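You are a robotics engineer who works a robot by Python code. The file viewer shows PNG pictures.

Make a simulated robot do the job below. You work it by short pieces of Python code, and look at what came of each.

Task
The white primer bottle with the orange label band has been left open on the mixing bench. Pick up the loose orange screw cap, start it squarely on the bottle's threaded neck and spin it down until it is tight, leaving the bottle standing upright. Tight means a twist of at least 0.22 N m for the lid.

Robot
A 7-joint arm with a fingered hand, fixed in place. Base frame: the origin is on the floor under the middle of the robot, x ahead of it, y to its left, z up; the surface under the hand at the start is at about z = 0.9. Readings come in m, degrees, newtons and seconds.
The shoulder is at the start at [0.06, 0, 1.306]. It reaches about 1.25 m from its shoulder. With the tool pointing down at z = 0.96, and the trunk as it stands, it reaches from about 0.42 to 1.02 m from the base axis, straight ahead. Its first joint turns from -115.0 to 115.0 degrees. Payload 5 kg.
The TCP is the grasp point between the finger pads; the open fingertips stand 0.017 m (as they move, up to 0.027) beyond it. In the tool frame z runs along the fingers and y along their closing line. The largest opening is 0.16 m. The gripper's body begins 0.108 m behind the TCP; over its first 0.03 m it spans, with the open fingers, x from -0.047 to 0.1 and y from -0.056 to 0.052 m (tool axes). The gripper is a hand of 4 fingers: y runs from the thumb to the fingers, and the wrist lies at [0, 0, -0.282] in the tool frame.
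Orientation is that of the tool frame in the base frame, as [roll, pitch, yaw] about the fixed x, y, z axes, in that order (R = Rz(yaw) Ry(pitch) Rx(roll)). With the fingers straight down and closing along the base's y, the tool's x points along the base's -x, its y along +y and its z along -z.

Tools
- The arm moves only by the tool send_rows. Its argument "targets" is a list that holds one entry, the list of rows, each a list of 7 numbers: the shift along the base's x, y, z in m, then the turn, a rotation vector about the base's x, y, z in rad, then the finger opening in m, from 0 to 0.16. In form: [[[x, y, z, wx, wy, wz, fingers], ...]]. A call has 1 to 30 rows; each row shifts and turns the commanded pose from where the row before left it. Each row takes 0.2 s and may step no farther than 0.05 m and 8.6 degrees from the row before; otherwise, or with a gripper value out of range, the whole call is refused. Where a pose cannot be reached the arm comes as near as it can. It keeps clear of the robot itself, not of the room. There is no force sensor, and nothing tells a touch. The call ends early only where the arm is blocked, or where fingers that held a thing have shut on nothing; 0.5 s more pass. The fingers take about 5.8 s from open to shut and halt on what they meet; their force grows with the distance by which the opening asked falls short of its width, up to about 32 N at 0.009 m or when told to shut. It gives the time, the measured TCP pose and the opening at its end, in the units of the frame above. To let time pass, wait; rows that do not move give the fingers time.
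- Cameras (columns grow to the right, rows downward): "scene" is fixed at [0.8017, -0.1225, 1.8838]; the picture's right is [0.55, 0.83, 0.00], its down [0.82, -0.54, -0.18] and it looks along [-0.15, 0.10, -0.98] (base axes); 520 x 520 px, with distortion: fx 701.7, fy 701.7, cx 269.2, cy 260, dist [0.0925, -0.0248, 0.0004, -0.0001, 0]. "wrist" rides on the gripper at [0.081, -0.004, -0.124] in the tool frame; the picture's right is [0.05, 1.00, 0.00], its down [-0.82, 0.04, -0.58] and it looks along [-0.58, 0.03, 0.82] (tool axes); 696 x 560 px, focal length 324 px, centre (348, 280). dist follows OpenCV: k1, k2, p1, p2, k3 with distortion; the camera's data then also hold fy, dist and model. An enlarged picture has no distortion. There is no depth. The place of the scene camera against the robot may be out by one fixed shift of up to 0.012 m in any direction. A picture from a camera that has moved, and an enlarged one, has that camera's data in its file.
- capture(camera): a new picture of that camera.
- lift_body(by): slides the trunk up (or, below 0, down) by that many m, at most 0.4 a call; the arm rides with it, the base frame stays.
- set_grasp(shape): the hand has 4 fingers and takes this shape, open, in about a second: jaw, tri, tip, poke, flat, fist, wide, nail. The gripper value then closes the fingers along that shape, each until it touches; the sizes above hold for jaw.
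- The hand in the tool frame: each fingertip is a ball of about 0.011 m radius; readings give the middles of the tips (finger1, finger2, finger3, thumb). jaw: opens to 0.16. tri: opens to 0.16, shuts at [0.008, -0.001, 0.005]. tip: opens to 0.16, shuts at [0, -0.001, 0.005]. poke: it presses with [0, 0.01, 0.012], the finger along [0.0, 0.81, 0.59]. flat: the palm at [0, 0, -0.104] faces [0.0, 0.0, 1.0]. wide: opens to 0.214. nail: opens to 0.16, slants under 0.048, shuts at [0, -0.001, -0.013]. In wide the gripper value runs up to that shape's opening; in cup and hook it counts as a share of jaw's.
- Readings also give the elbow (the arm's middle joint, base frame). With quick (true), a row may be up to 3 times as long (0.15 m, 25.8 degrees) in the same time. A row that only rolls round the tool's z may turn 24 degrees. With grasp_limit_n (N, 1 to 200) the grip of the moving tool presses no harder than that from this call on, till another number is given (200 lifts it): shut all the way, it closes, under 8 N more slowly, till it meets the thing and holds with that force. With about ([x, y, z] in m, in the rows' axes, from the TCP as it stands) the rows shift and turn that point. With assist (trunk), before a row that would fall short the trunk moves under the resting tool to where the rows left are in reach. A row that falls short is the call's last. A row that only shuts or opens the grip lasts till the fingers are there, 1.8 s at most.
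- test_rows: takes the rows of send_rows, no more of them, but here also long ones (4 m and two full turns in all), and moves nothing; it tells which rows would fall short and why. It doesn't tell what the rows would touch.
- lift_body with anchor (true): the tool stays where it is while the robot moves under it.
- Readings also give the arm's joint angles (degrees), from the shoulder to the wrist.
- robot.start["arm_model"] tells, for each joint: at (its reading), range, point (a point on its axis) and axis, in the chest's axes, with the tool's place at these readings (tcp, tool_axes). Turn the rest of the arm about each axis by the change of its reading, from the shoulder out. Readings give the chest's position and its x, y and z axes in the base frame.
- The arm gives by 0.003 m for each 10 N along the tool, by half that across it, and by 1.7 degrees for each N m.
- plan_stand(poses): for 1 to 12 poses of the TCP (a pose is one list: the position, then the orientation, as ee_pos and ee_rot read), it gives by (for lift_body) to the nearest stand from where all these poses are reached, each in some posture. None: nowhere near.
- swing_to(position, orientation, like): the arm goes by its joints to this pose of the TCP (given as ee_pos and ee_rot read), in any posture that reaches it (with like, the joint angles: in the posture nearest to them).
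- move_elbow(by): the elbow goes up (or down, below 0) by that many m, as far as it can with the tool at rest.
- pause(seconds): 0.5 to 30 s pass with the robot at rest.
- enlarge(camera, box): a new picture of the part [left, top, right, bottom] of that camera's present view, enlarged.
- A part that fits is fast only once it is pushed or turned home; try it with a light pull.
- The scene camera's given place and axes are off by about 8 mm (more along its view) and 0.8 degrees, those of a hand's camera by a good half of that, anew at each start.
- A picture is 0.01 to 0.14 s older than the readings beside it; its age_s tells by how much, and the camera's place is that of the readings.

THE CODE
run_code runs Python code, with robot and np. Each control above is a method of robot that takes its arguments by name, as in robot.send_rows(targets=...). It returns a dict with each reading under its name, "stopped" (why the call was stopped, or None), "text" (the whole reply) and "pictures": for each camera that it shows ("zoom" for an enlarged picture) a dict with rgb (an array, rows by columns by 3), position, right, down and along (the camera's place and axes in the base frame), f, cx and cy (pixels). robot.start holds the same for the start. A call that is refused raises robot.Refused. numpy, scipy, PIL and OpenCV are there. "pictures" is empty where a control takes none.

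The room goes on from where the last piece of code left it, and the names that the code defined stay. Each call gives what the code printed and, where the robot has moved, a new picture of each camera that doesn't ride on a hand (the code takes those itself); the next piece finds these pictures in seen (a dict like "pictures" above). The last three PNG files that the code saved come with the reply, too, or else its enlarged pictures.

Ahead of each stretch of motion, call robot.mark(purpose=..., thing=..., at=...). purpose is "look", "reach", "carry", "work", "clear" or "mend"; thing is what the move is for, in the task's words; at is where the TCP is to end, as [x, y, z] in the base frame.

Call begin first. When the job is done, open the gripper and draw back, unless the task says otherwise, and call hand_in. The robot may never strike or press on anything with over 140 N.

Request:
begin()

```text
The code runs in /workdir/runs/start0.
clock: 0.0
ee_pos: [0.6344, -0.3305, 1.326]
ee_rot: [-180.0, 0.0, -180.0]
finger_gap: 0.1603
shape: jaw
fingertips: [[0.0298, 0.0902, 0.0076], [0.0007, 0.0899, 0.0078], [-0.0304, 0.0894, 0.007], [-0.0002, -0.0926, 0.0042]]
joint angles: [40.3, 22.1, 13.6, 92.1, -5.6, 66.5, -115.4]
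elbow: [0.2432, -0.1387, 1.7516]
trunk travel left (down, up): [-0.661, 0.329]
chest position: [0.0002, -0.0002, 1.3059]
chest axes: [[1.0, 0.0004, -0.0001], [-0.0004, 1.0, 0.0001], [0.0001, -0.0001, 1.0]]
at 0 s; pictures: scene
```

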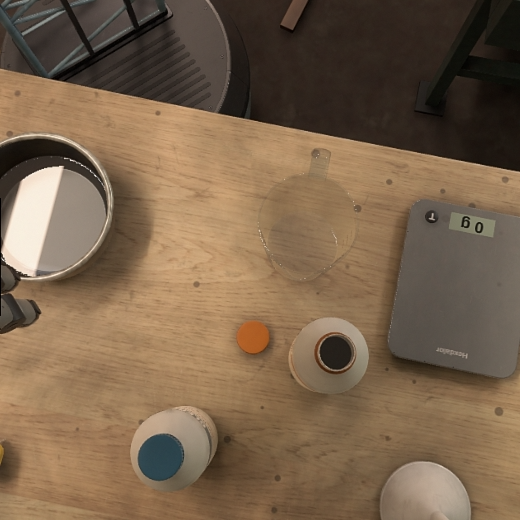

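```python
from PIL import Image
import json
print(robot.start.keys())
print(robot.start['arm_model'])
s=robot.capture(camera='scene')
p=s['pictures']['scene']
print({k:v for k,v in p.items() if k!='rgb'})
w=robot.capture(camera='wrist')
pw=w['pictures']['wrist']
print({k:v for k,v in pw.items() if k!='rgb'})
Image.fromarray(pw['rgb']).save('w0.png')
z=robot.enlarge(camera='scene',box=[220,280,380,410])
pz=z['pictures']['zoom']
print({k:v for k,v in pz.items() if k!='rgb'},pz['rgb'].shape)
Image.fromarray(pz['rgb']).save('z0.png')
```

```text
dict_keys(['stopped', 'text', 'clock', 'ee_pos', 'ee_rot', 'finger_gap', 'shape', 'fingertips', 'joint angles', 'elbow', 'trunk travel left (down, up)', 'chest position', 'chest axes', 'pictures', 'arm_model'])
{'at': [40.26, 22.07, 13.65, 92.13, -5.57, 66.47, -115.37], 'range': [[-112.0, 112.0], [-18.0, 155.0], [-147.0, 147.0], [2.0, 147.0], [-164.0, 164.0], [-115.0, 115.0], [-172.0, 172.0]], 'point': [[0.0599, 0.0001, -0.0999], [0.0599, 0.0001, 0.0001], [0.1028, -0.0363, 0.1389], [0.2393, -0.1385, 0.447], [0.3752, -0.2075, 0.4275], [0.6348, -0.3305, 0.3025], [0.6348, -0.3306, 0.2325]], 'axis': [[0.0001, -0.0001, -1.0], [0.6463, 0.7631, 0.0], [0.2866, -0.2427, 0.9268], [0.4611, 0.8829, 0.0886], [0.8286, -0.3927, -0.3991], [0.4281, 0.9037, -0.0004], [0.0, -0.0004, -1.0]], 'slides': [False, False, False, False, False, False, False], 'tcp': [0.6348, -0.3307, 0.0207], 'tool_axes': [[-1.0, -0.0005, 0.0001], [-0.0005, 1.0, -0.0004], [0.0, -0.0004, -1.0]]}
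{'position': array([ 0.8017, -0.1225,  1.8838]), 'right': array([0.5508, 0.8346, 0.    ]), 'down': array([ 0.8214, -0.5421, -0.1772]), 'along': array([-0.1479,  0.0976, -0.9842]), 'f': 701.7, 'cx': 269.2, 'cy': 260.0, 'fy': 701.7, 'dist': array([ 0.0925, -0.0248,  0.0004, -0.0001,  0.    ]), 'model': 'radial', 'age_s': 0.029}
{'position': array([ 0.5543, -0.3354,  1.4501]), 'right': array([-5.140e-02,  9.987e-01, -9.000e-04]), 'down': array([0.8152, 0.0425, 0.5776]), 'along': array([ 0.5769,  0.029 , -0.8163]), 'f': 323.6, 'cx': 348.0, 'cy': 280.0, 'age_s': 0.035}
{'position': array([ 0.8017, -0.1225,  1.8838]), 'right': array([0.5508, 0.8346, 0.    ]), 'down': array([ 0.8214, -0.5421, -0.1772]), 'along': array([-0.1479,  0.0976, -0.9842]), 'f': 2284.9, 'cx': 160.1, 'cy': -15.6, 'age_s': 0.029} (520, 520, 3)
at 0 s; pictures: w0.png, z0.png
```

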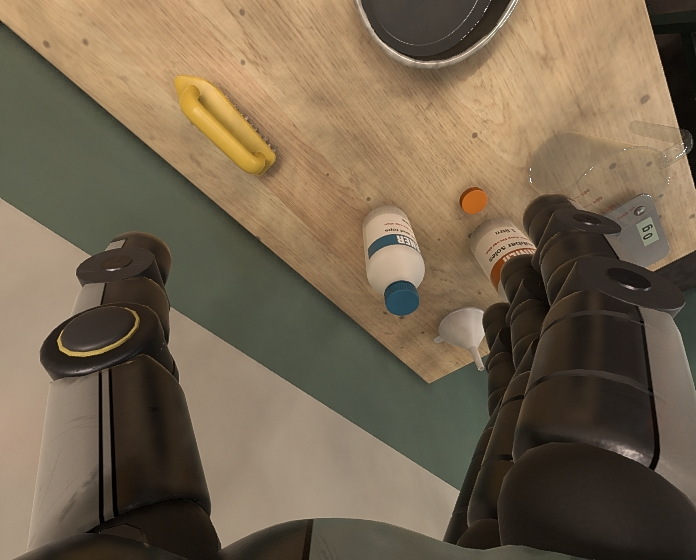

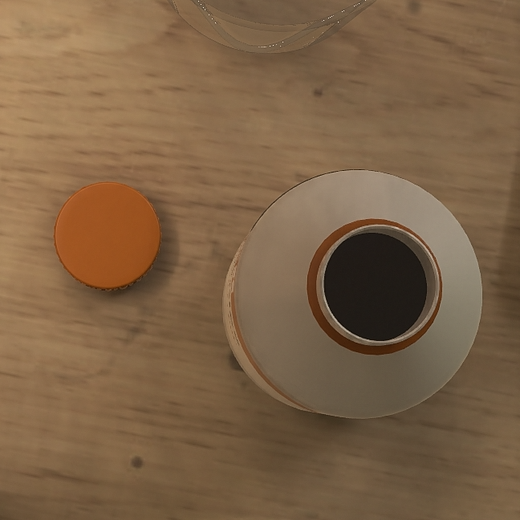

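```python
def cam(p): return {k:v for k,v in p.items() if k!='rgb'}
def zoom(camera,box,name):
    z=robot.enlarge(camera=camera,box=box)['pictures']['zoom']
    Image.fromarray(z['rgb']).save(name+'.png')
    print(name,cam(z),z['rgb'].shape)
    return z
zw1=zoom('wrist',[430,170,570,310],'zw1')
zs1=zoom('scene',[285,305,377,397],'zs1')
zs2=zoom('scene',[210,295,297,382],'zs2')
```

```text
zw1 {'position': array([ 0.5543, -0.3354,  1.4501]), 'right': array([-5.140e-02,  9.987e-01, -9.000e-04]), 'down': array([0.8152, 0.0425, 0.5776]), 'along': array([ 0.5769,  0.029 , -0.8163]), 'f': 1294.4, 'cx': -260.0, 'cy': 440.0, 'age_s': 0.035} (560, 696, 3)
zs1 {'position': array([ 0.8017, -0.1225,  1.8838]), 'right': array([0.5508, 0.8346, 0.    ]), 'down': array([ 0.8214, -0.5421, -0.1772]), 'along': array([-0.1479,  0.0976, -0.9842]), 'f': 3974.1, 'cx': -89.3, 'cy': -253.6, 'age_s': 0.029} (520, 520, 3)
zs2 {'position': array([ 0.8017, -0.1225,  1.8838]), 'right': array([0.5508, 0.8346, 0.    ]), 'down': array([ 0.8214, -0.5421, -0.1772]), 'along': array([-0.1479,  0.0976, -0.9842]), 'f': 4199.0, 'cx': 353.6, 'cy': -208.6, 'age_s': 0.029} (520, 520, 3)
at 0 s; pictures: zw1.png, zs1.png, zs2.png
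```

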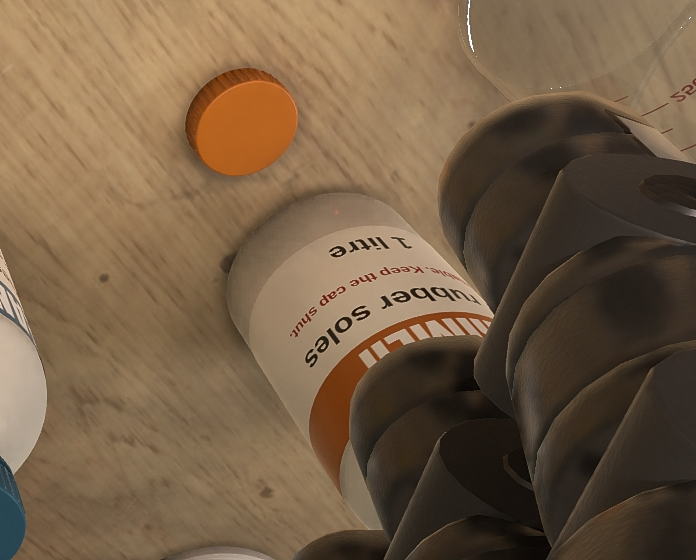

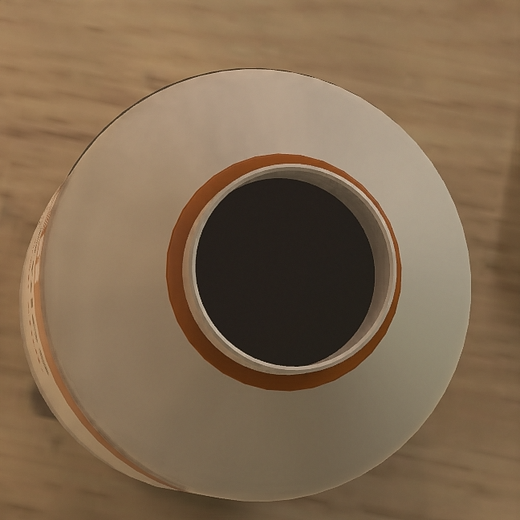

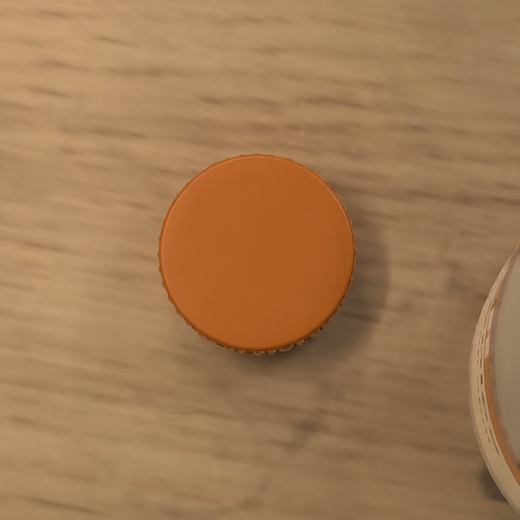

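```python
import cv2
def ray(c,u,v):
    if 'dist' in c:
        K=np.array([[c['f'],0,c['cx']],[0,c['fy'],c['cy']],[0,0,1]])
        x,y=cv2.undistortPoints(np.array([[[u,v]]],float),K,np.array(c['dist']))[0,0]
    else:
        x,y=(u-c['cx'])/c['f'],(v-c['cy'])/c['f']
    d=x*np.array(c['right'])+y*np.array(c['down'])+np.array(c['along'])
    return np.array(c['position']),d/np.linalg.norm(d)
def atz(c,u,v,z):
    o,d=ray(c,u,v); return o+d*(z-o[2])/d[2]
def tri(*rs):
    A=np.zeros((3,3));b=np.zeros(3)
    for o,d in rs:
        M=np.eye(3)-np.outer(d,d);A+=M;b+=M@o
    P=np.linalg.solve(A,b)
    return P,[np.linalg.norm(np.cross(P-o,d)) for o,d in rs]
def proj(c,P):
    d=np.asarray(P)-np.array(c['position'])
    x=d@np.array(c['right']);y=d@np.array(c['down']);z=d@np.array(c['along'])
    x=x/z;y=y/z
    if 'dist' in c:
        k=c['dist'];r2=x*x+y*y;s=1+k[0]*r2+k[1]*r2*r2
        x,y=x*s,y*s
    return np.stack([c['cx']+c['f']*x,c['cy']+c['f']*y],-1)
P,e=tri(ray(zs2,257,251),ray(zw1,247,128));print('cap top',P,e)
print('cap dia',196/4199*((P-zs2['position'])@zs2['along']))
print('knot',tri(ray(pz,136,462),ray(zw1,104,278)))
print('blue cap',tri(ray(p,160,457),ray(pw,402,302)))
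for z in [1.05,1.08,1.1,1.12]:
    Q=atz(zs1,293,270,z);d=(Q-zs1['position'])@zs1['along'];print(z,Q,'neck',204/3974*d,'body',atz(zs1,257,285,z-0.05),430/3974*(d+.05))
zb=zoom('wrist',[330,190,470,330],'zb')
zb2=zoom('scene',[120,390,230,500],'zb2')
```

```text
cap top [ 0.74089982 -0.11067038  0.94075226] [np.float64(0.008254920703121435), np.float64(0.008254920703121517)]
cap dia 0.04379750487840561
knot (array([ 0.82230424, -0.15059447,  0.92534124]), [np.float64(0.0063027096521438165), np.float64(0.006302709652143628)])
blue cap (array([ 0.79963174, -0.25495587,  1.14272972]), [np.float64(0.0023059220251192207), np.float64(0.0023059220251192445)])
1.05 [ 0.81271292 -0.03439571  1.05      ] neck 0.04248354551281718 body [ 0.81170953 -0.03759539  1.        ] 0.09495881593496484
1.08 [ 0.81231668 -0.03756569  1.08      ] neck 0.0409549938632795 body [ 0.81136977 -0.04047742  1.03      ] 0.09173686883054719
1.1 [ 0.81205252 -0.03967901  1.1       ] neck 0.03993595943025438 body [ 0.81114325 -0.04239877  1.05      ] 0.08958890409426874
1.12 [ 0.81178836 -0.04179233  1.12      ] neck 0.03891692499722926 body [ 0.81091674 -0.04432012  1.07      ] 0.08744093935799031
zb {'position': array([ 0.5543, -0.3354,  1.4501]), 'right': array([-5.140e-02,  9.987e-01, -9.000e-04]), 'down': array([0.8152, 0.0425, 0.5776]), 'along': array([ 0.5769,  0.029 , -0.8163]), 'f': 1294.4, 'cx': 140.0, 'cy': 360.0, 'age_s': 0.035} (560, 696, 3)
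zb2 {'position': array([ 0.8017, -0.1225,  1.8838]), 'right': array([0.5508, 0.8346, 0.    ]), 'down': array([ 0.8214, -0.5421, -0.1772]), 'along': array([-0.1479,  0.0976, -0.9842]), 'f': 3336.5, 'cx': 704.3, 'cy': -611.3, 'age_s': 0.029} (520, 520, 3)
at 0 s; pictures: zb.png, zb2.png
```

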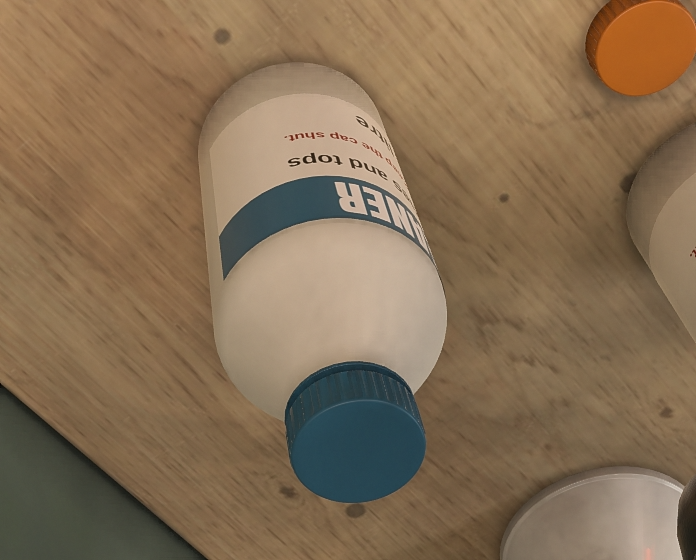

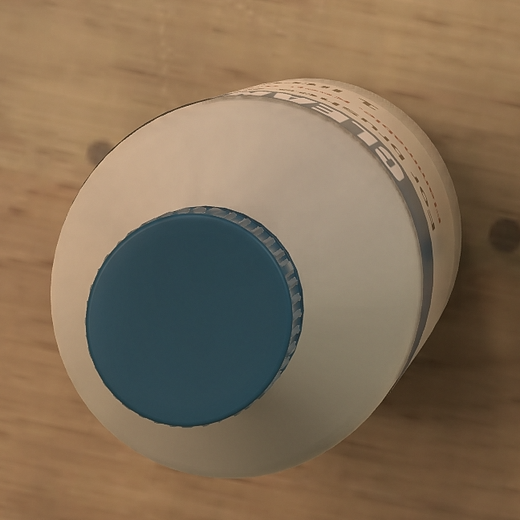

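```python
from scipy.spatial.transform import Rotation as Rot
def Rof(r): return Rot.from_euler('xyz',r['ee_rot'],degrees=True).as_matrix()
def show(r):
    for k in ['stopped','clock','ee_pos','ee_rot','finger_gap','fingertips','joint angles','chest position']:
        print(k,r.get(k))
def prof(n):
    t=np.linspace(0,1,n+1); return t*t*(3-2*t)
def mkrows(d,w,g0,g1,n):
    s=prof(n);ds=np.diff(s)
    return [[*(np.array(d)*ds[i]).tolist(),*(np.array(w)*ds[i]).tolist(),float(g0+(g1-g0)*(i+1)/n)] for i in range(n)]
views=[]
def snap(name):
    w=robot.capture(camera='wrist');c=w['pictures']['wrist']
    Image.fromarray(c['rgb']).save(name+'.png')
    views.append((name,c,w));return c
print(w.keys())
views.append(('w0',pw,robot.start))
print('jug',atz(p,305,228,1.03),'cap',atz(zs2,257,251,0.93))
cmd=np.array(robot.start['ee_pos'])
tgt=np.array([0.735,-0.118,1.20])
rows=mkrows(tgt-cmd,[0,0,np.radians(45)],0.16,0.09,13)
print(robot.test_rows(targets=[rows])['text'])
robot.mark(purpose='reach',thing='orange screw cap',at=[0.74,-0.112,0.93])
r1=robot.send_rows(targets=[rows]);show(r1);cmd=tgt
c1=snap('w1');print(cam(c1))
```

```text
dict_keys(['stopped', 'text', 'taken', 'pictures'])
jug [0.66415112 0.02171607 1.03      ] cap [ 0.73454082 -0.10438164  0.93      ]
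every row is in reach
fingertips at the last pose, as now bent (base frame): [[0.651, -0.076, 1.194], [0.672, -0.055, 1.194], [0.693, -0.033, 1.194], [0.801, -0.183, 1.197]]
stopped None
clock 3.1
ee_pos [0.7356, -0.118, 1.2012]
ee_rot [-179.7, 0.0, -134.9]
finger_gap 0.0934
fingertips [[0.0294, 0.0555, 0.0056], [-0.0002, 0.0566, 0.0058], [-0.0299, 0.0559, 0.0064], [0.0006, -0.0598, 0.0043]]
joint angles [27.5, 31.9, 24.3, 95.9, -15.6, 55.4, -132.5]
chest position [0.0003, -0.0002, 1.3059]
{'position': array([ 0.6815, -0.1777,  1.3241]), 'right': array([-0.7429,  0.6693, -0.0056]), 'down': array([0.5449, 0.6096, 0.5758]), 'along': array([ 0.3889,  0.4247, -0.8176]), 'f': 323.6, 'cx': 348.0, 'cy': 280.0, 'age_s': 0.05}
at 3 s; pictures: scene, w1.png
```

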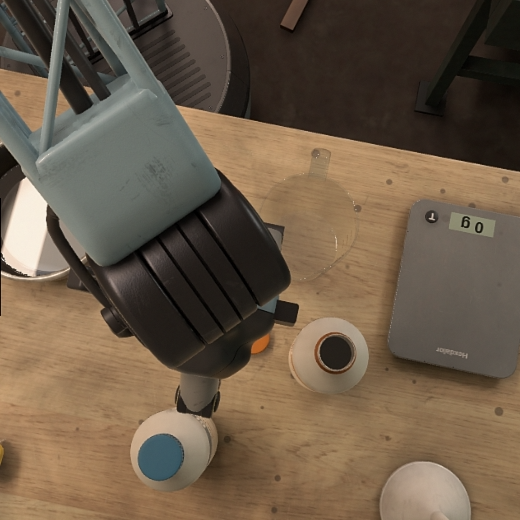

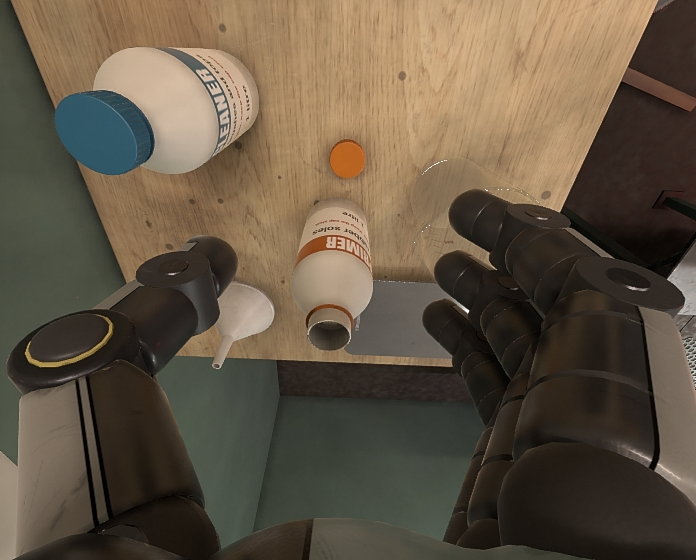

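```python
z1c=zoom('wrist',[289,112,405,206],'z1c')
z1n=zoom('wrist',[272,280,388,374],'z1n')
z1b=zoom('wrist',[230,190,440,360],'z1b')
```

```text
z1c {'position': array([ 0.6815, -0.1777,  1.3241]), 'right': array([-0.7429,  0.6693, -0.0056]), 'down': array([0.5449, 0.6096, 0.5758]), 'along': array([ 0.3889,  0.4247, -0.8176]), 'f': 1927.8, 'cx': 354.0, 'cy': 1000.9, 'age_s': 0.05} (560, 696, 3)
z1n {'position': array([ 0.6815, -0.1777,  1.3241]), 'right': array([-0.7429,  0.6693, -0.0056]), 'down': array([0.5449, 0.6096, 0.5758]), 'along': array([ 0.3889,  0.4247, -0.8176]), 'f': 1927.8, 'cx': 455.2, 'cy': 0.0, 'age_s': 0.05} (560, 696, 3)
z1b {'position': array([ 0.6815, -0.1777,  1.3241]), 'right': array([-0.7429,  0.6693, -0.0056]), 'down': array([0.5449, 0.6096, 0.5758]), 'along': array([ 0.3889,  0.4247, -0.8176]), 'f': 1066.0, 'cx': 390.8, 'cy': 296.5, 'age_s': 0.05} (560, 696, 3)
at 3 s; pictures: z1c.png, z1n.png, z1b.png
```

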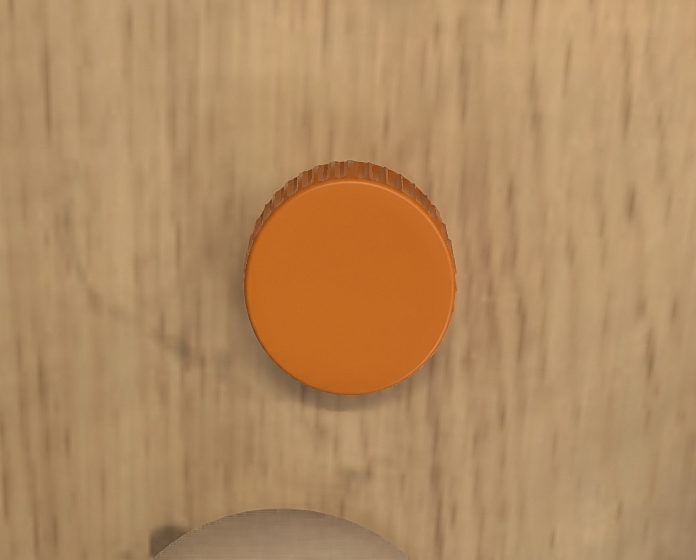

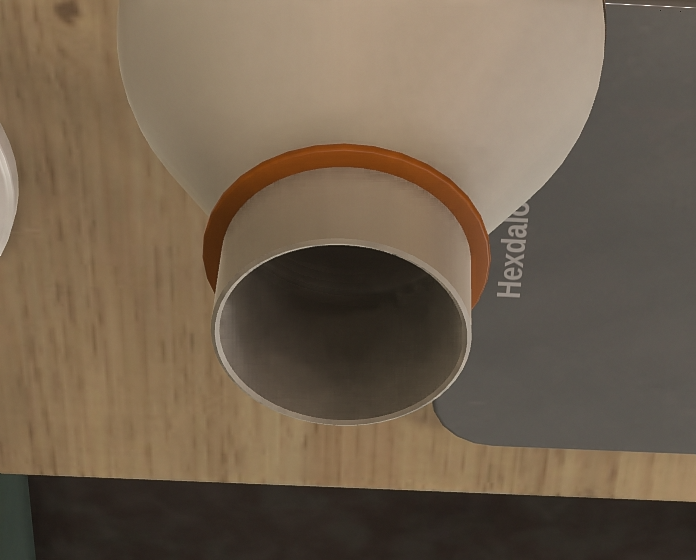

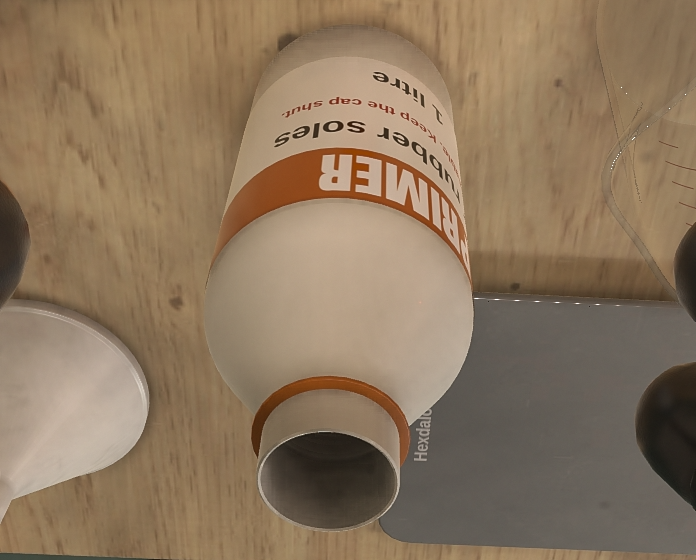

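```python
print('cap w0-w1',tri(ray(zw1,247,128),ray(z1c,350,287)))
print('neck s-w1',tri(ray(zs1,293,270),ray(z1n,342,333)))
print('blue',tri(ray(zb,357,451),ray(c1,97,131)))
# rectified bench views
def rect(c,z,x0=0.45,x1=1.05,y0=-0.45,y1=0.15,res=0.001):
    xs=np.arange(x0,x1,res);ys=np.arange(y0,y1,res)
    X,Y=np.meshgrid(xs,ys,indexing='ij')
    P=np.stack([X,Y,np.full_like(X,z)],-1)
    uv=proj(c,P).astype(np.float32)
    return cv2.remap(c['rgb'],uv[...,0],uv[...,1],cv2.INTER_CUBIC),P
ims=[rect(c,0.9)[0] for c in (p,pw,c1)]
Image.fromarray(np.hstack(ims)).save('rect.png')
```

```text
cap w0-w1 (array([ 0.76111668, -0.09713082,  0.89733886]), [np.float64(0.0019452796171894127), np.float64(0.0019452796171892067)])
neck s-w1 (array([ 0.81443954, -0.04749468,  1.13928386]), [np.float64(0.004664102240331281), np.float64(0.004664102240331319)])
blue (array([ 0.81989086, -0.25000838,  1.11811367]), [np.float64(0.0016678397857688189), np.float64(0.0016678397857686322)])
at 3 s; pictures: rect.png
```

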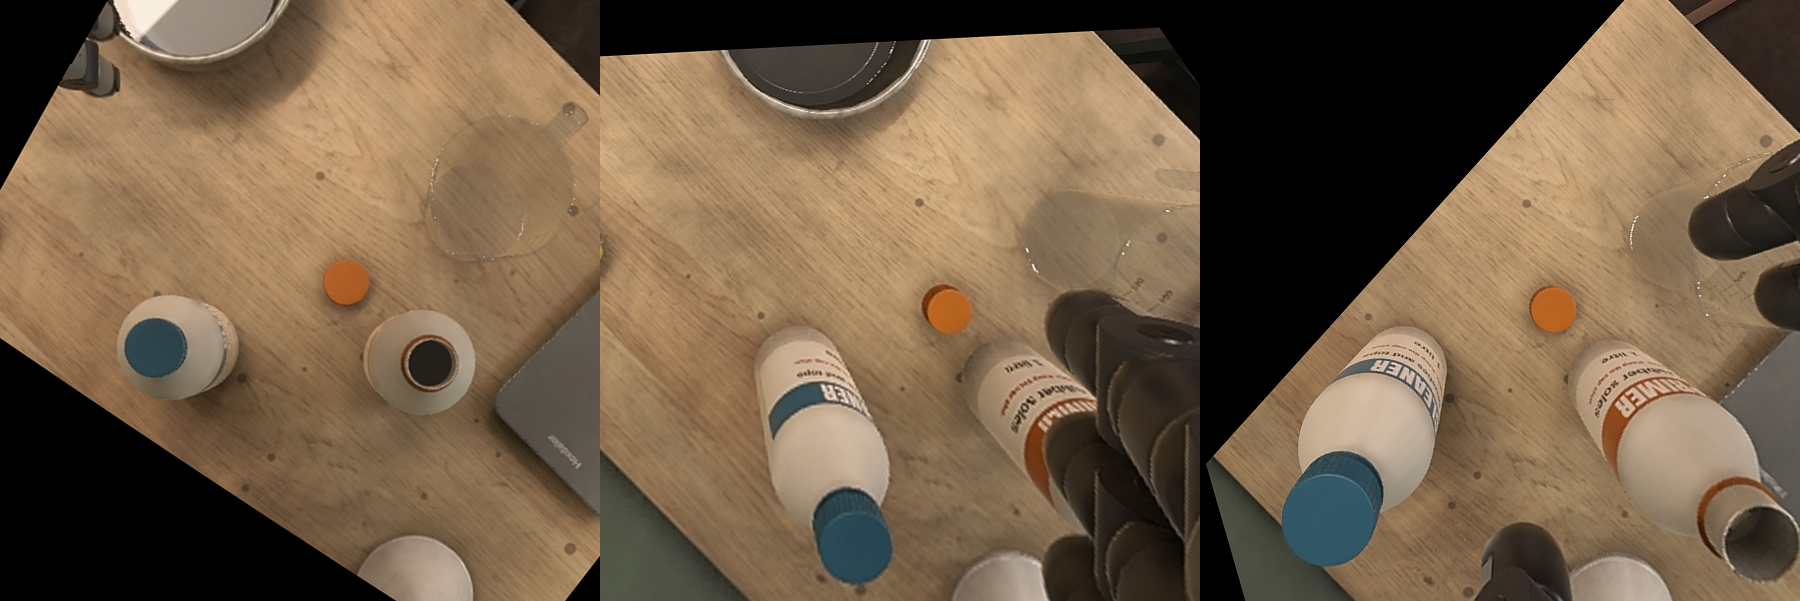

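```python
from scipy.optimize import least_squares
def hp(im):
    g=cv2.cvtColor(im,cv2.COLOR_RGB2GRAY).astype(np.float32)
    return cv2.GaussianBlur(g,(0,0),1.0)-cv2.GaussianBlur(g,(0,0),6)
def woodmask(im):
    h=cv2.cvtColor(cv2.GaussianBlur(im,(0,0),3),cv2.COLOR_RGB2HSV)
    return (h[...,0]>10)&(h[...,0]<20)&(h[...,1]>80)&(h[...,1]<150)&(h[...,2]>70)
def match(ca,cb,z,S=36,H=16,step=16,thr=0.62,**kw):
    A,P=rect(ca,z,**kw);B,_=rect(cb,z,**kw);a=hp(A);b=hp(B);ma=woodmask(A);mb=woodmask(B)
    res=kw.get('res',0.001);out=[]
    for i in range(S+H,A.shape[0]-S-H,step):
        for j in range(S+H,A.shape[1]-S-H,step):
            if ma[i-H:i+H+1,j-H:j+H+1].mean()<0.99: continue
            m=cv2.matchTemplate(b[i-H-S:i+H+S+1,j-H-S:j+H+S+1],a[i-H:i+H+1,j-H:j+H+1],cv2.TM_CCOEFF_NORMED)
            k,l=np.unravel_index(m.argmax(),m.shape)
            if m[k,l]<thr or k in(0,2*S) or l in (0,2*S): continue
            ii,jj=i+k-S,j+l-S
            if mb[ii-H:ii+H+1,jj-H:jj+H+1].mean()<0.99: continue
            g=np.array([m[k+1,l]-m[k-1,l],m[k,l+1]-m[k,l-1]])/2
            hxy=(m[k+1,l+1]-m[k+1,l-1]-m[k-1,l+1]+m[k-1,l-1])/4
            Hh=np.array([[m[k+1,l]-2*m[k,l]+m[k-1,l],hxy],[hxy,m[k,l+1]-2*m[k,l]+m[k,l-1]]])
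            d=-np.linalg.solve(Hh,g)
            if np.abs(d).max()>1.5: continue
            Pb=P[i,j]+np.array([k-S+d[0],l-S+d[1],0])*res
            out.append((*proj(ca,P[i,j]),*proj(cb,Pb)))
    return np.array(out)
M={('s','w0'):match(p,pw,0.9),('s','w1'):match(p,c1,0.9),('w0','w1'):match(pw,c1,0.9)}
print({k:len(v) for k,v in M.items()})
CAM={'s':(p,None),'w0':(pw,robot.start),'w1':(c1,r1)}
def corr(c,x):
    B=np.array([c['right'],c['down'],c['along']]).T
    U,_,Vt=np.linalg.svd(B);B=U@Vt
    B2=B@Rot.from_rotvec(x[:3]).as_matrix()
    d=dict(c);d['position']=np.array(c['position'])+B@x[3:6];d['right'],d['down'],d['along']=B2.T
    return d
def atzv(c,uv,z):
    uv=np.asarray(uv,float)
    if 'dist' in c:
        K=np.array([[c['f'],0,c['cx']],[0,c['fy'],c['cy']],[0,0,1]])
        xy=cv2.undistortPoints(uv.reshape(-1,1,2).copy(),K,np.array(c['dist']))[:,0]
    else: xy=(uv-[c['cx'],c['cy']])/c['f']
    d=xy[:,:1]*c['right']+xy[:,1:]*c['down']+c['along'];o=c['position']
    return o+d*((z-o[2])/d[:,2:])
def cc(n,x): return corr(CAM[n][0],x[6:12] if n=='s' else x[:6])
def resid(x):
    out=[]
    for (a,b),m in M.items():
        out.append(((atzv(cc(a,x),m[:,:2],x[12])-atzv(cc(b,x),m[:,2:],x[12]))[:,:2]/0.001).ravel())
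    out+= [x[:3]/np.radians(.4),x[3:6]/0.004,x[6:9]/np.radians(.8),x[9:12]/0.01]
    return np.concatenate(out)
x0=np.zeros(13);x0[12]=0.9
sol=least_squares(resid,x0,loss='soft_l1',x_scale=0.01);X=sol.x
print(np.degrees(X[:3]),X[3:6],np.degrees(X[6:9]),X[9:12],X[12]);print(np.median(np.abs(sol.fun)))
print(np.sqrt(np.diag(np.linalg.inv(sol.jac.T@sol.jac))))
W=lambda c:corr(c,X[:6]);S_=lambda c:corr(c,X[6:12])
print('cap',tri(ray(W(zw1),247,128),ray(W(z1c),350,287),ray(S_(zs2),257,251)))
print('neck',tri(ray(S_(zs1),293,270),ray(W(z1n),342,333)))
```

```text
{('s', 'w0'): 443, ('s', 'w1'): 300, ('w0', 'w1'): 271}
[-0.06759043  0.34930655 -0.06000648] [ 0.00230917 -0.00266694 -0.00727196] [-0.55403494  0.44466098  0.16481842] [0.00485522 0.00546455 0.02510439] 0.9025054181656753
0.1390949009935638
[0.00067286 0.00386981 0.00535743 0.00103578 0.00439926 0.00657463
 0.00213494 0.00241002 0.0064731  0.00297445 0.0027699  0.00772054
 0.00782364]
cap (array([ 0.74982534, -0.10008831,  0.91813723]), [np.float64(0.00042033094012446987), np.float64(0.0006048702090443097), np.float64(0.0005710539381449664)])
neck (array([ 0.82371279, -0.04081988,  1.12541989]), [np.float64(0.00037931224998169726), np.float64(0.00037931224998152883)])
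at 3 s; pictures: none, as the robot has not moved
```

```python
def circ(C,r,n=90):
    t=np.linspace(0,2*np.pi,n);return np.array(C)+np.stack([r*np.cos(t),r*np.sin(t),0*t],-1)
def draw(c,curves,name=None,col=(0,255,0)):
    im=c['rgb'].copy()
    for cv in curves:
        uv=proj(c,cv)
        for u in uv:
            if 0<=u[0]<im.shape[1]-1 and 0<=u[1]<im.shape[0]-1: cv2.circle(im,(int(round(u[0])),int(round(u[1]))),1,col,-1)
    if name: Image.fromarray(im).save(name+'.png')
    return im
N=np.array([0.82371,-0.04082,1.1254])
def sil(c,u,v,N):
    o,d=ray(c,u,v);t=((N-o)[:2]@d[:2])/(d[:2]@d[:2]);Q=o+t*d
    return np.linalg.norm((Q-N)[:2]).round(4),Q[2].round(4)
for uv in [(252,95),(228,190),(208,275),(453,90),(463,190),(472,285),(215,355),(240,402),(460,365)]:
    print(uv,sil(W(z1b),*uv,N))
for uv in [(212,330),(472,330),(203,255),(490,260),(118,20),(605,20)]:
    print('n',uv,sil(W(z1n),*uv,N))
cv=[circ(N,0.0187),circ(N-[0,0,0.018],0.0187),circ(N-[0,0,0.018],0.022),circ([*N[:2],X[12]],0.044),circ([*N[:2],1.05],0.044)]
draw(W(z1b),cv,'a');draw(S_(zs1),cv,'b')
C=np.array([0.74983,-0.10009,0.9181])
draw(W(z1c),[circ(C,0.0215),circ(C-[0,0,0.018],0.0215)],'c');
```

```text
(252, 95) (np.float64(0.0439), np.float64(0.9117))
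(228, 190) (np.float64(0.0438), np.float64(0.9927))
(208, 275) (np.float64(0.0433), np.float64(1.047))
(453, 90) (np.float64(0.0446), np.float64(0.891))
(463, 190) (np.float64(0.0442), np.float64(0.98))
(472, 285) (np.float64(0.0438), np.float64(1.0423))
(215, 355) (np.float64(0.0357), np.float64(1.0835))
(240, 402) (np.float64(0.0261), np.float64(1.1002))
(460, 365) (np.float64(0.0377), np.float64(1.0814))
n (212, 330) (np.float64(0.0185), np.float64(1.1281))
n (472, 330) (np.float64(0.0195), np.float64(1.1251))
n (203, 255) (np.float64(0.0214), np.float64(1.1132))
n (490, 260) (np.float64(0.0223), np.float64(1.1105))
n (118, 20) (np.float64(0.042), np.float64(1.0638))
n (605, 20) (np.float64(0.0435), np.float64(1.0548))
at 3 s; pictures: a.png, b.png, c.png
```

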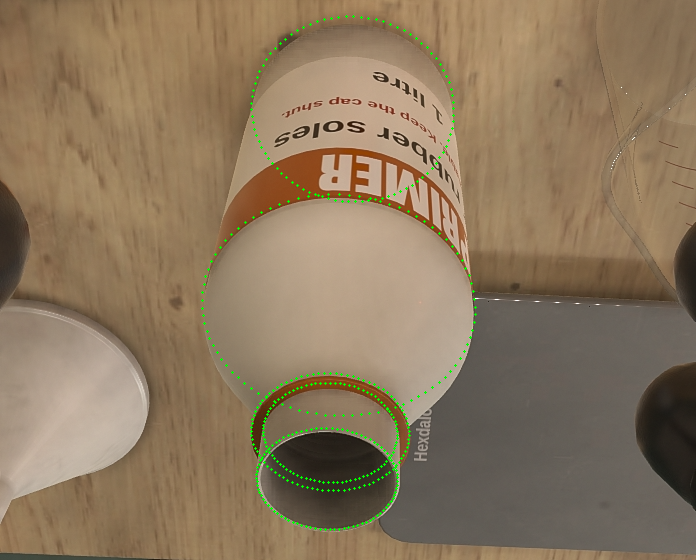

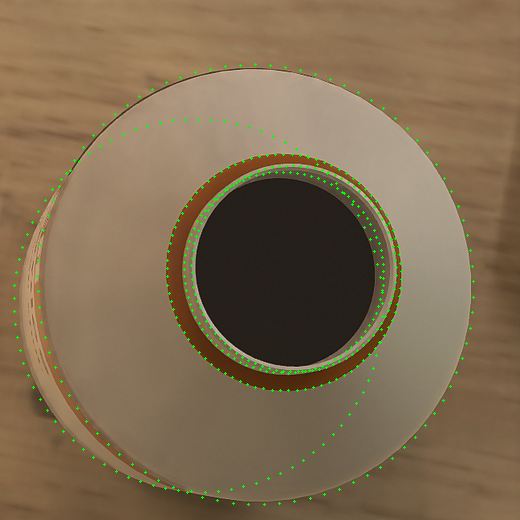

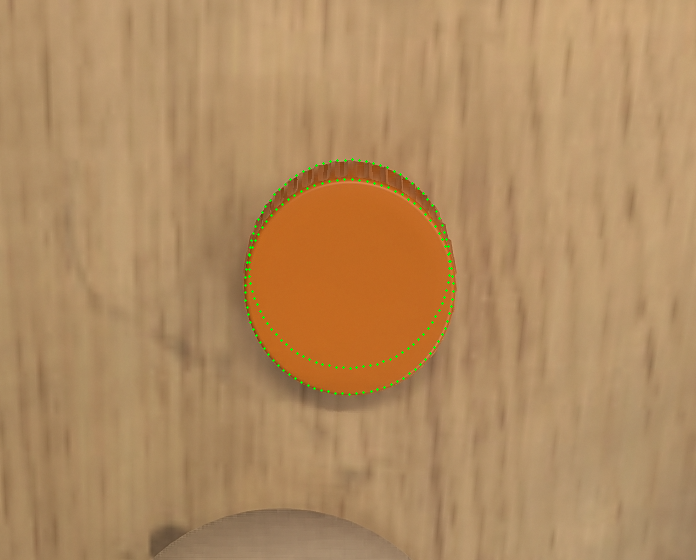

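```python
z1t=zoom('wrist',[150,215,266,309],'z1t')
z1f=zoom('wrist',[390,175,600,345],'z1f')
def sph(c,P,r,n=60):
    o=np.array(c['position']);d=P-o;L=np.linalg.norm(d);d/=L
    a=np.cross(d,[1,0,0.3]);a/=np.linalg.norm(a);b=np.cross(d,a)
    t=np.linspace(0,2*np.pi,n);rr=r*np.sqrt(1-r*r/L/L)
    return P-d*r*r/L+rr*(np.cos(t)[:,None]*a+np.sin(t)[:,None]*b)
def tips(r): return np.array(r['ee_pos'])+np.array(r['fingertips'])@Rof(r).T
for z,n in((z1t,'a'),(z1f,'b')):
    im=draw(W(z),[sph(W(z),t,0.011) for t in tips(r1)])
    zz=dict(z);zz['rgb']=im
    draw(zz,[sph(z,t,0.011) for t in tips(r1)],n,(255,0,0))
```

```text
z1t {'position': array([ 0.6815, -0.1777,  1.3241]), 'right': array([-0.7429,  0.6693, -0.0056]), 'down': array([0.5449, 0.6096, 0.5758]), 'along': array([ 0.3889,  0.4247, -0.8176]), 'f': 1927.8, 'cx': 1182.0, 'cy': 387.2, 'age_s': 0.05} (560, 696, 3)
z1f {'position': array([ 0.6815, -0.1777,  1.3241]), 'right': array([-0.7429,  0.6693, -0.0056]), 'down': array([0.5449, 0.6096, 0.5758]), 'along': array([ 0.3889,  0.4247, -0.8176]), 'f': 1066.0, 'cx': -136.2, 'cy': 345.9, 'age_s': 0.05} (560, 696, 3)
at 3 s; pictures: z1f.png, a.png, b.png
```

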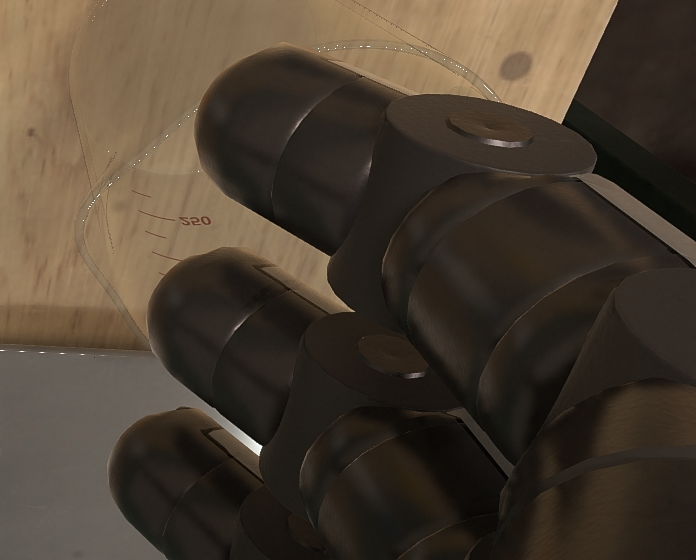

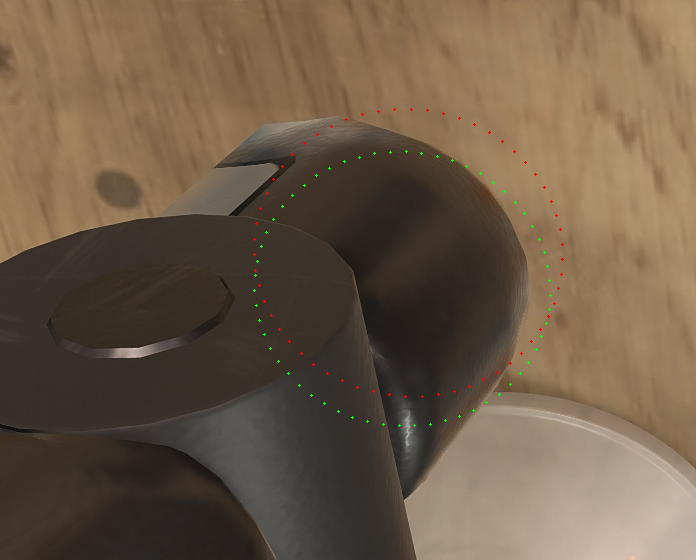

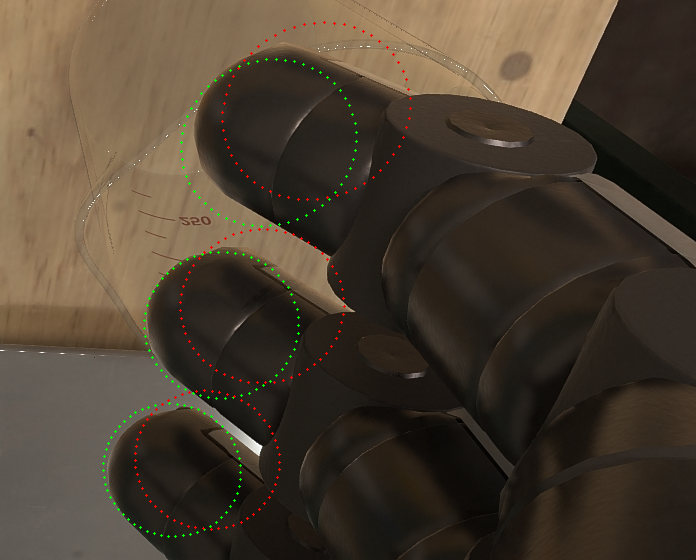

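```python
sp,e=tri(ray(S_(pz),270,50),ray(W(z1b),606,188));print('spout',sp,e)
print('blue',tri(ray(W(zb),357,451),ray(W(c1),97,131),ray(S_(zb2),189,320)))
zj=zoom('scene',[235,140,385,290],'zj')
u=(N-C)[:2];print(np.linalg.norm(u),np.degrees(np.arctan2(u[1],u[0])));u/=np.linalg.norm(u)
xt=np.array([-u[0],-u[1],0]);yt=np.array([-u[1],u[0],0])
for uv in [(304,281),(290,277),(275,262),(262,242),(258,220),(325,270)]:
    q=atz(S_(p),*uv,sp[2]);print(uv,q.round(3),'tool xy',((q-C)@xt).round(3),((q-C)@yt).round(3))
# knuckles in the tool frame
R1=Rof(r1);T1=np.array(r1['ee_pos'])
def tool_at_x(c,u_,v_,x,R,T):
    o,d=ray(c,u_,v_);o=R.T@(o-T);d=R.T@d;return o+d*(x-o[0])/d[0]
for uv in [(538,213),(570,220),(628,279),(657,295),(690,350),(695,420)]: print(uv,tool_at_x(W(c1),*uv,0.042,R1,T1).round(3))
for uv in [(172,267),(135,272),(70,343),(10,375),(18,400),(5,555)]: print(uv,tool_at_x(W(c1),*uv,0.013,R1,T1).round(3))
```

```text
spout [ 0.73437407 -0.01722253  1.04239759] [np.float64(0.0004802507677470835), np.float64(0.0004802507677468655)]
blue (array([ 0.80971349, -0.24789962,  1.1284564 ]), [np.float64(0.0013864912252693155), np.float64(0.0023399548623588935), np.float64(0.0011495180808524577)])
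zj {'position': array([ 0.8017, -0.1225,  1.8838]), 'right': array([0.5508, 0.8346, 0.    ]), 'down': array([ 0.8214, -0.5421, -0.1772]), 'along': array([-0.1479,  0.0976, -0.9842]), 'f': 2437.5, 'cx': 118.7, 'cy': 415.7, 'age_s': 0.045} (520, 520, 3)
0.09471635180896701 38.738220513861876
(304, 281) [ 0.736 -0.017  1.042] tool xy -0.041 0.073
(290, 277) [ 0.723 -0.028  1.042] tool xy -0.024 0.073
(275, 262) [ 0.699 -0.033  1.042] tool xy -0.002 0.084
(262, 242) [ 0.67  -0.032  1.042] tool xy 0.02 0.103
(258, 220) [ 0.645 -0.022  1.042] tool xy 0.032 0.127
(325, 270) [0.739 0.011 1.042] tool xy -0.061 0.093
(538, 213) [ 0.042  0.071 -0.015]
(570, 220) [ 0.042  0.08  -0.02 ]
(628, 279) [ 0.042  0.074 -0.058]
(657, 295) [ 0.042  0.077 -0.064]
(690, 350) [ 0.042  0.069 -0.083]
(695, 420) [ 0.042  0.056 -0.098]
(172, 267) [ 0.013 -0.068 -0.019]
(135, 272) [ 0.013 -0.08  -0.023]
(70, 343) [ 0.013 -0.08  -0.06 ]
(10, 375) [ 0.013 -0.087 -0.072]
(18, 400) [ 0.013 -0.079 -0.079]
(5, 555) [ 0.013 -0.058 -0.109]
at 3 s; pictures: zj.png
```

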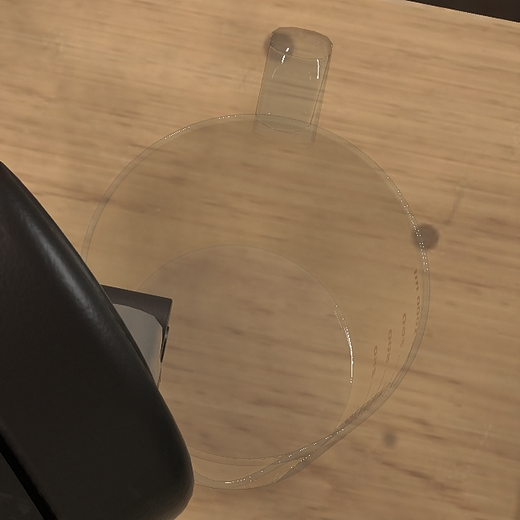

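```python
def Ryaw(y): return Rot.from_euler('xyz',[180,0,y],degrees=True).as_matrix()
Rcmd=Ryaw(-135)
Rg=Ryaw(-141.3)@Rot.from_euler('y',-2.5,degrees=True).as_matrix()
print(Rg.round(3))
A=C+0.012*xt-0.015*yt;A[2]=0.968
n=11
sz=np.diff(prof(n));sl=np.r_[np.diff(prof(7)),np.zeros(n-7)]
wv=Rot.from_matrix(Rg@Rcmd.T).as_rotvec();d=A-cmd
rows=[[d[0]*sl[i],d[1]*sl[i],d[2]*sz[i],*(wv*sl[i]),max(0.064,0.09-0.0055*(i+1))] for i in range(n)]
rows=np.array(rows).tolist()
print(robot.test_rows(targets=[rows])['text'])
robot.mark(purpose='reach',thing='orange screw cap',at=[0.750,-0.100,0.921])
r2=robot.send_rows(targets=[rows]);show(r2);cmd=A.copy();Rcmd=Rg
c2=snap('w2');print(cam(c2))
uv=proj(W(c2),C);print(uv)
z2c=zoom('wrist',[int(uv[0]-87),int(uv[1]-75),int(uv[0]+87),int(uv[1]+65)],'z2c')
```

```text
[[-0.78  -0.625  0.034]
 [-0.625  0.78   0.027]
 [-0.044  0.    -0.999]]
every row is in reach
fingertips at the last pose, as now bent (base frame): [[0.692, -0.095, 0.962], [0.715, -0.076, 0.963], [0.739, -0.057, 0.964], [0.788, -0.166, 0.965]]
stopped None
clock 5.8
ee_pos [0.7499, -0.1193, 0.9666]
ee_rot [-180.0, 2.7, -141.4]
finger_gap 0.0634
fingertips [[0.0296, 0.043, 0.0058], [0.0003, 0.0433, 0.0069], [-0.0289, 0.0428, 0.0059], [0.0001, -0.0431, 0.0039]]
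joint angles [23.5, 49.5, 17.8, 98.3, -20.9, 33.6, -123.1]
chest position [0.0003, -0.0001, 1.3059]
{'position': array([ 0.6834, -0.176 ,  1.0866]), 'right': array([-0.6632,  0.7484, -0.0023]), 'down': array([0.5892, 0.5239, 0.615 ]), 'along': array([ 0.4615,  0.4066, -0.7885]), 'f': 323.6, 'cx': 348.0, 'cy': 280.0, 'age_s': 0.047}
[363.43738431 244.25314988]
z2c {'position': array([ 0.6834, -0.176 ,  1.0866]), 'right': array([-0.6632,  0.7484, -0.0023]), 'down': array([0.5892, 0.5239, 0.615 ]), 'along': array([ 0.4615,  0.4066, -0.7885]), 'f': 1294.4, 'cx': 288.0, 'cy': 444.0, 'age_s': 0.047} (560, 696, 3)
at 6 s; pictures: scene, w2.png, z2c.png
```

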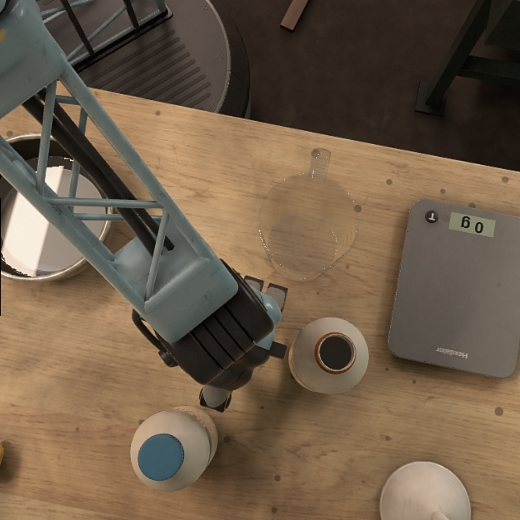

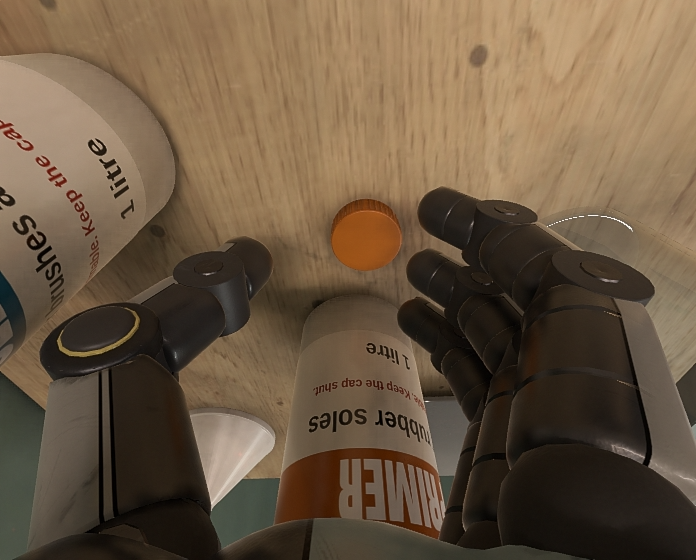

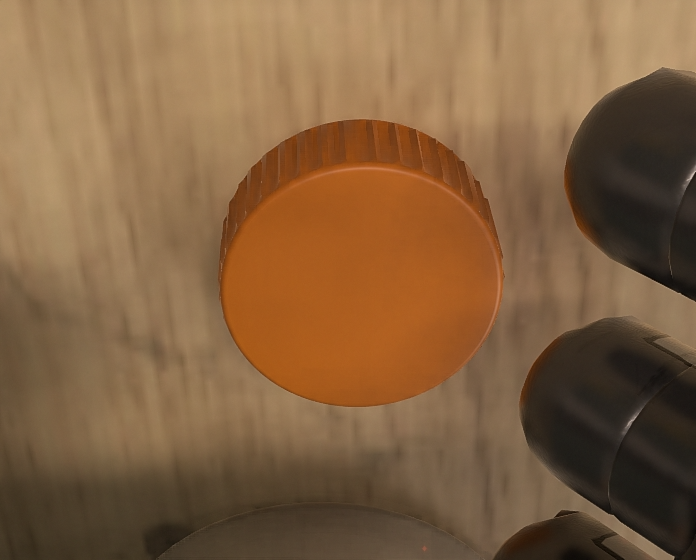

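```python
s2=seen['scene']
CAM['w2']=(c2,r2)
kw=dict(x0=0.58,x1=0.95,y0=-0.32,y1=0.08,res=0.0007)
M[('w1','w2')]=match(W(c1),W(c2),X[12],S=20,H=20,step=20,**kw)
M[('s','w2')]=match(S_(p),W(c2),X[12],S=20,H=20,step=20,**kw)
M[('w0','w2')]=match(W(pw),W(c2),X[12],S=20,H=20,step=20,**kw)
print({k:len(v) for k,v in M.items()})
# fingertip silhouette points: (view, zoom cam, tip index, pixels)
FT=[('w1',z1t,3,[(470,172),(505,215),(527,260),(524,320),(505,370)]),
    ('w1',z1f,0,[(228,65),(203,92),(195,130),(205,165),(228,195)]),
    ('w1',z1f,1,[(175,263),(152,290),(147,320),(160,365)]),
    ('w1',z1f,2,[(135,422),(113,447),(108,475),(120,510)]),
    ('w2',z2c,0,[(610,93),(578,125),(565,175),(578,225),(610,255)]),
    ('w2',z2c,1,[(560,337),(530,368),(519,408),(535,455),(565,485)])]
names=['w0','w1','w2']
def cview(n,c,x):
    if n=='s': return corr(c,x[6:12])
    i=13+6*names.index(n); return corr(corr(c,x[:6]),x[i:i+6])
def resid2(x):
    out=[]
    for (a,b),m in M.items():
        out.append(((atzv(cview(a,CAM[a][0],x),m[:,:2],x[12])-atzv(cview(b,CAM[b][0],x),m[:,2:],x[12]))[:,:2]/0.0006).ravel())
    for n,z,k,pts in FT:
        t=tips(CAM[n][1])[k];c=corr(z,x[:6])
        out.append([(np.linalg.norm(np.cross(t-ray(c,*q)[0],ray(c,*q)[1]))-0.0107)/0.0015 for q in pts])
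    out+= [x[:3]/np.radians(.4),x[3:6]/0.004,x[6:9]/np.radians(.8),x[9:12]/0.012]
    for i in range(len(names)): out+=[x[13+6*i:16+6*i]/np.radians(.1),x[16+6*i:19+6*i]/0.0005]
    return np.concatenate(out)
sol=least_squares(resid2,np.r_[X[:13],np.zeros(18)],loss='soft_l1',x_scale=0.01);X=sol.x
print(np.degrees(X[:3]),X[3:6],np.degrees(X[6:9]),X[9:12],X[12]);print(np.median(np.abs(sol.fun)))
print(np.sqrt(np.diag(np.linalg.inv(sol.jac.T@sol.jac)))[:13]);print(X[13:].reshape(-1,6).round(4))
V=lambda n,c:cview(n,c,X)
C,e=tri(ray(V('w0',zw1),247,128),ray(V('w1',z1c),350,288),ray(S_(zs2),257,251),ray(V('w2',z2c),361,293));print('cap',C,e)
N,e=tri(ray(S_(zs1),293,270),ray(V('w1',z1n),342,336));print('neck',N,e)
draw(V('w2',z2c),[circ(C,0.0215),circ([*C[:2],X[12]],0.0215),circ([*N[:2],X[12]+0.004],0.0435,200)],'a')
print('tab',tri(*[(Rof(r).T@(ray(S_(p),*q)[0]-r['ee_pos']),Rof(r).T@ray(S_(p),*q)[1]) for r,q in((r1,(297,314)),(r2,(286,351)))]))
zz=zoom('scene',[220,260,380,420],'b')
```

```text
{('s', 'w0'): 443, ('s', 'w1'): 300, ('w0', 'w1'): 271, ('w1', 'w2'): 105, ('s', 'w2'): 103, ('w0', 'w2'): 106}
[ 0.04861658  0.44627869 -0.1660131 ] [ 0.00211925 -0.00197722 -0.00329566] [-0.32043658  0.32760748  0.04193908] [-0.01909797  0.01244332  0.12484211] 0.9686908639399298
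0.16463898252980225
[0.0013217  0.00389146 0.00510321 0.00072475 0.00062213 0.00160961
 0.0018515  0.00209651 0.00625069 0.00965827 0.00191742 0.03298365
 0.02342497]
[[-0.0008  0.0009 -0.0004  0.0216 -0.0002  0.0321]
 [ 0.0001  0.0004  0.0006  0.0003 -0.0077 -0.0001]
 [ 0.0008 -0.0006 -0.0005 -0.0014  0.0175 -0.0323]]
cap [ 0.73383435 -0.11674556  0.98126709] [np.float64(0.00044989897888000614), np.float64(0.0003777240349195631), np.float64(0.00045850353925904326), np.float64(0.0001732460643186097)]
neck [ 0.79532685 -0.06765636  1.15342654] [np.float64(0.0006026089796300751), np.float64(0.0006026089796300913)]
tab (array([-0.03319759,  0.00223145, -0.11126779]), [np.float64(0.0012638312978284802), np.float64(0.0012638312978284754)])
b {'position': array([ 0.8017, -0.1225,  1.8838]), 'right': array([0.5508, 0.8346, 0.    ]), 'down': array([ 0.8214, -0.5421, -0.1772]), 'along': array([-0.1479,  0.0976, -0.9842]), 'f': 2284.9, 'cx': 160.1, 'cy': 0.7, 'age_s': 0.041} (520, 520, 3)
at 6 s; pictures: a.png, b.png
```

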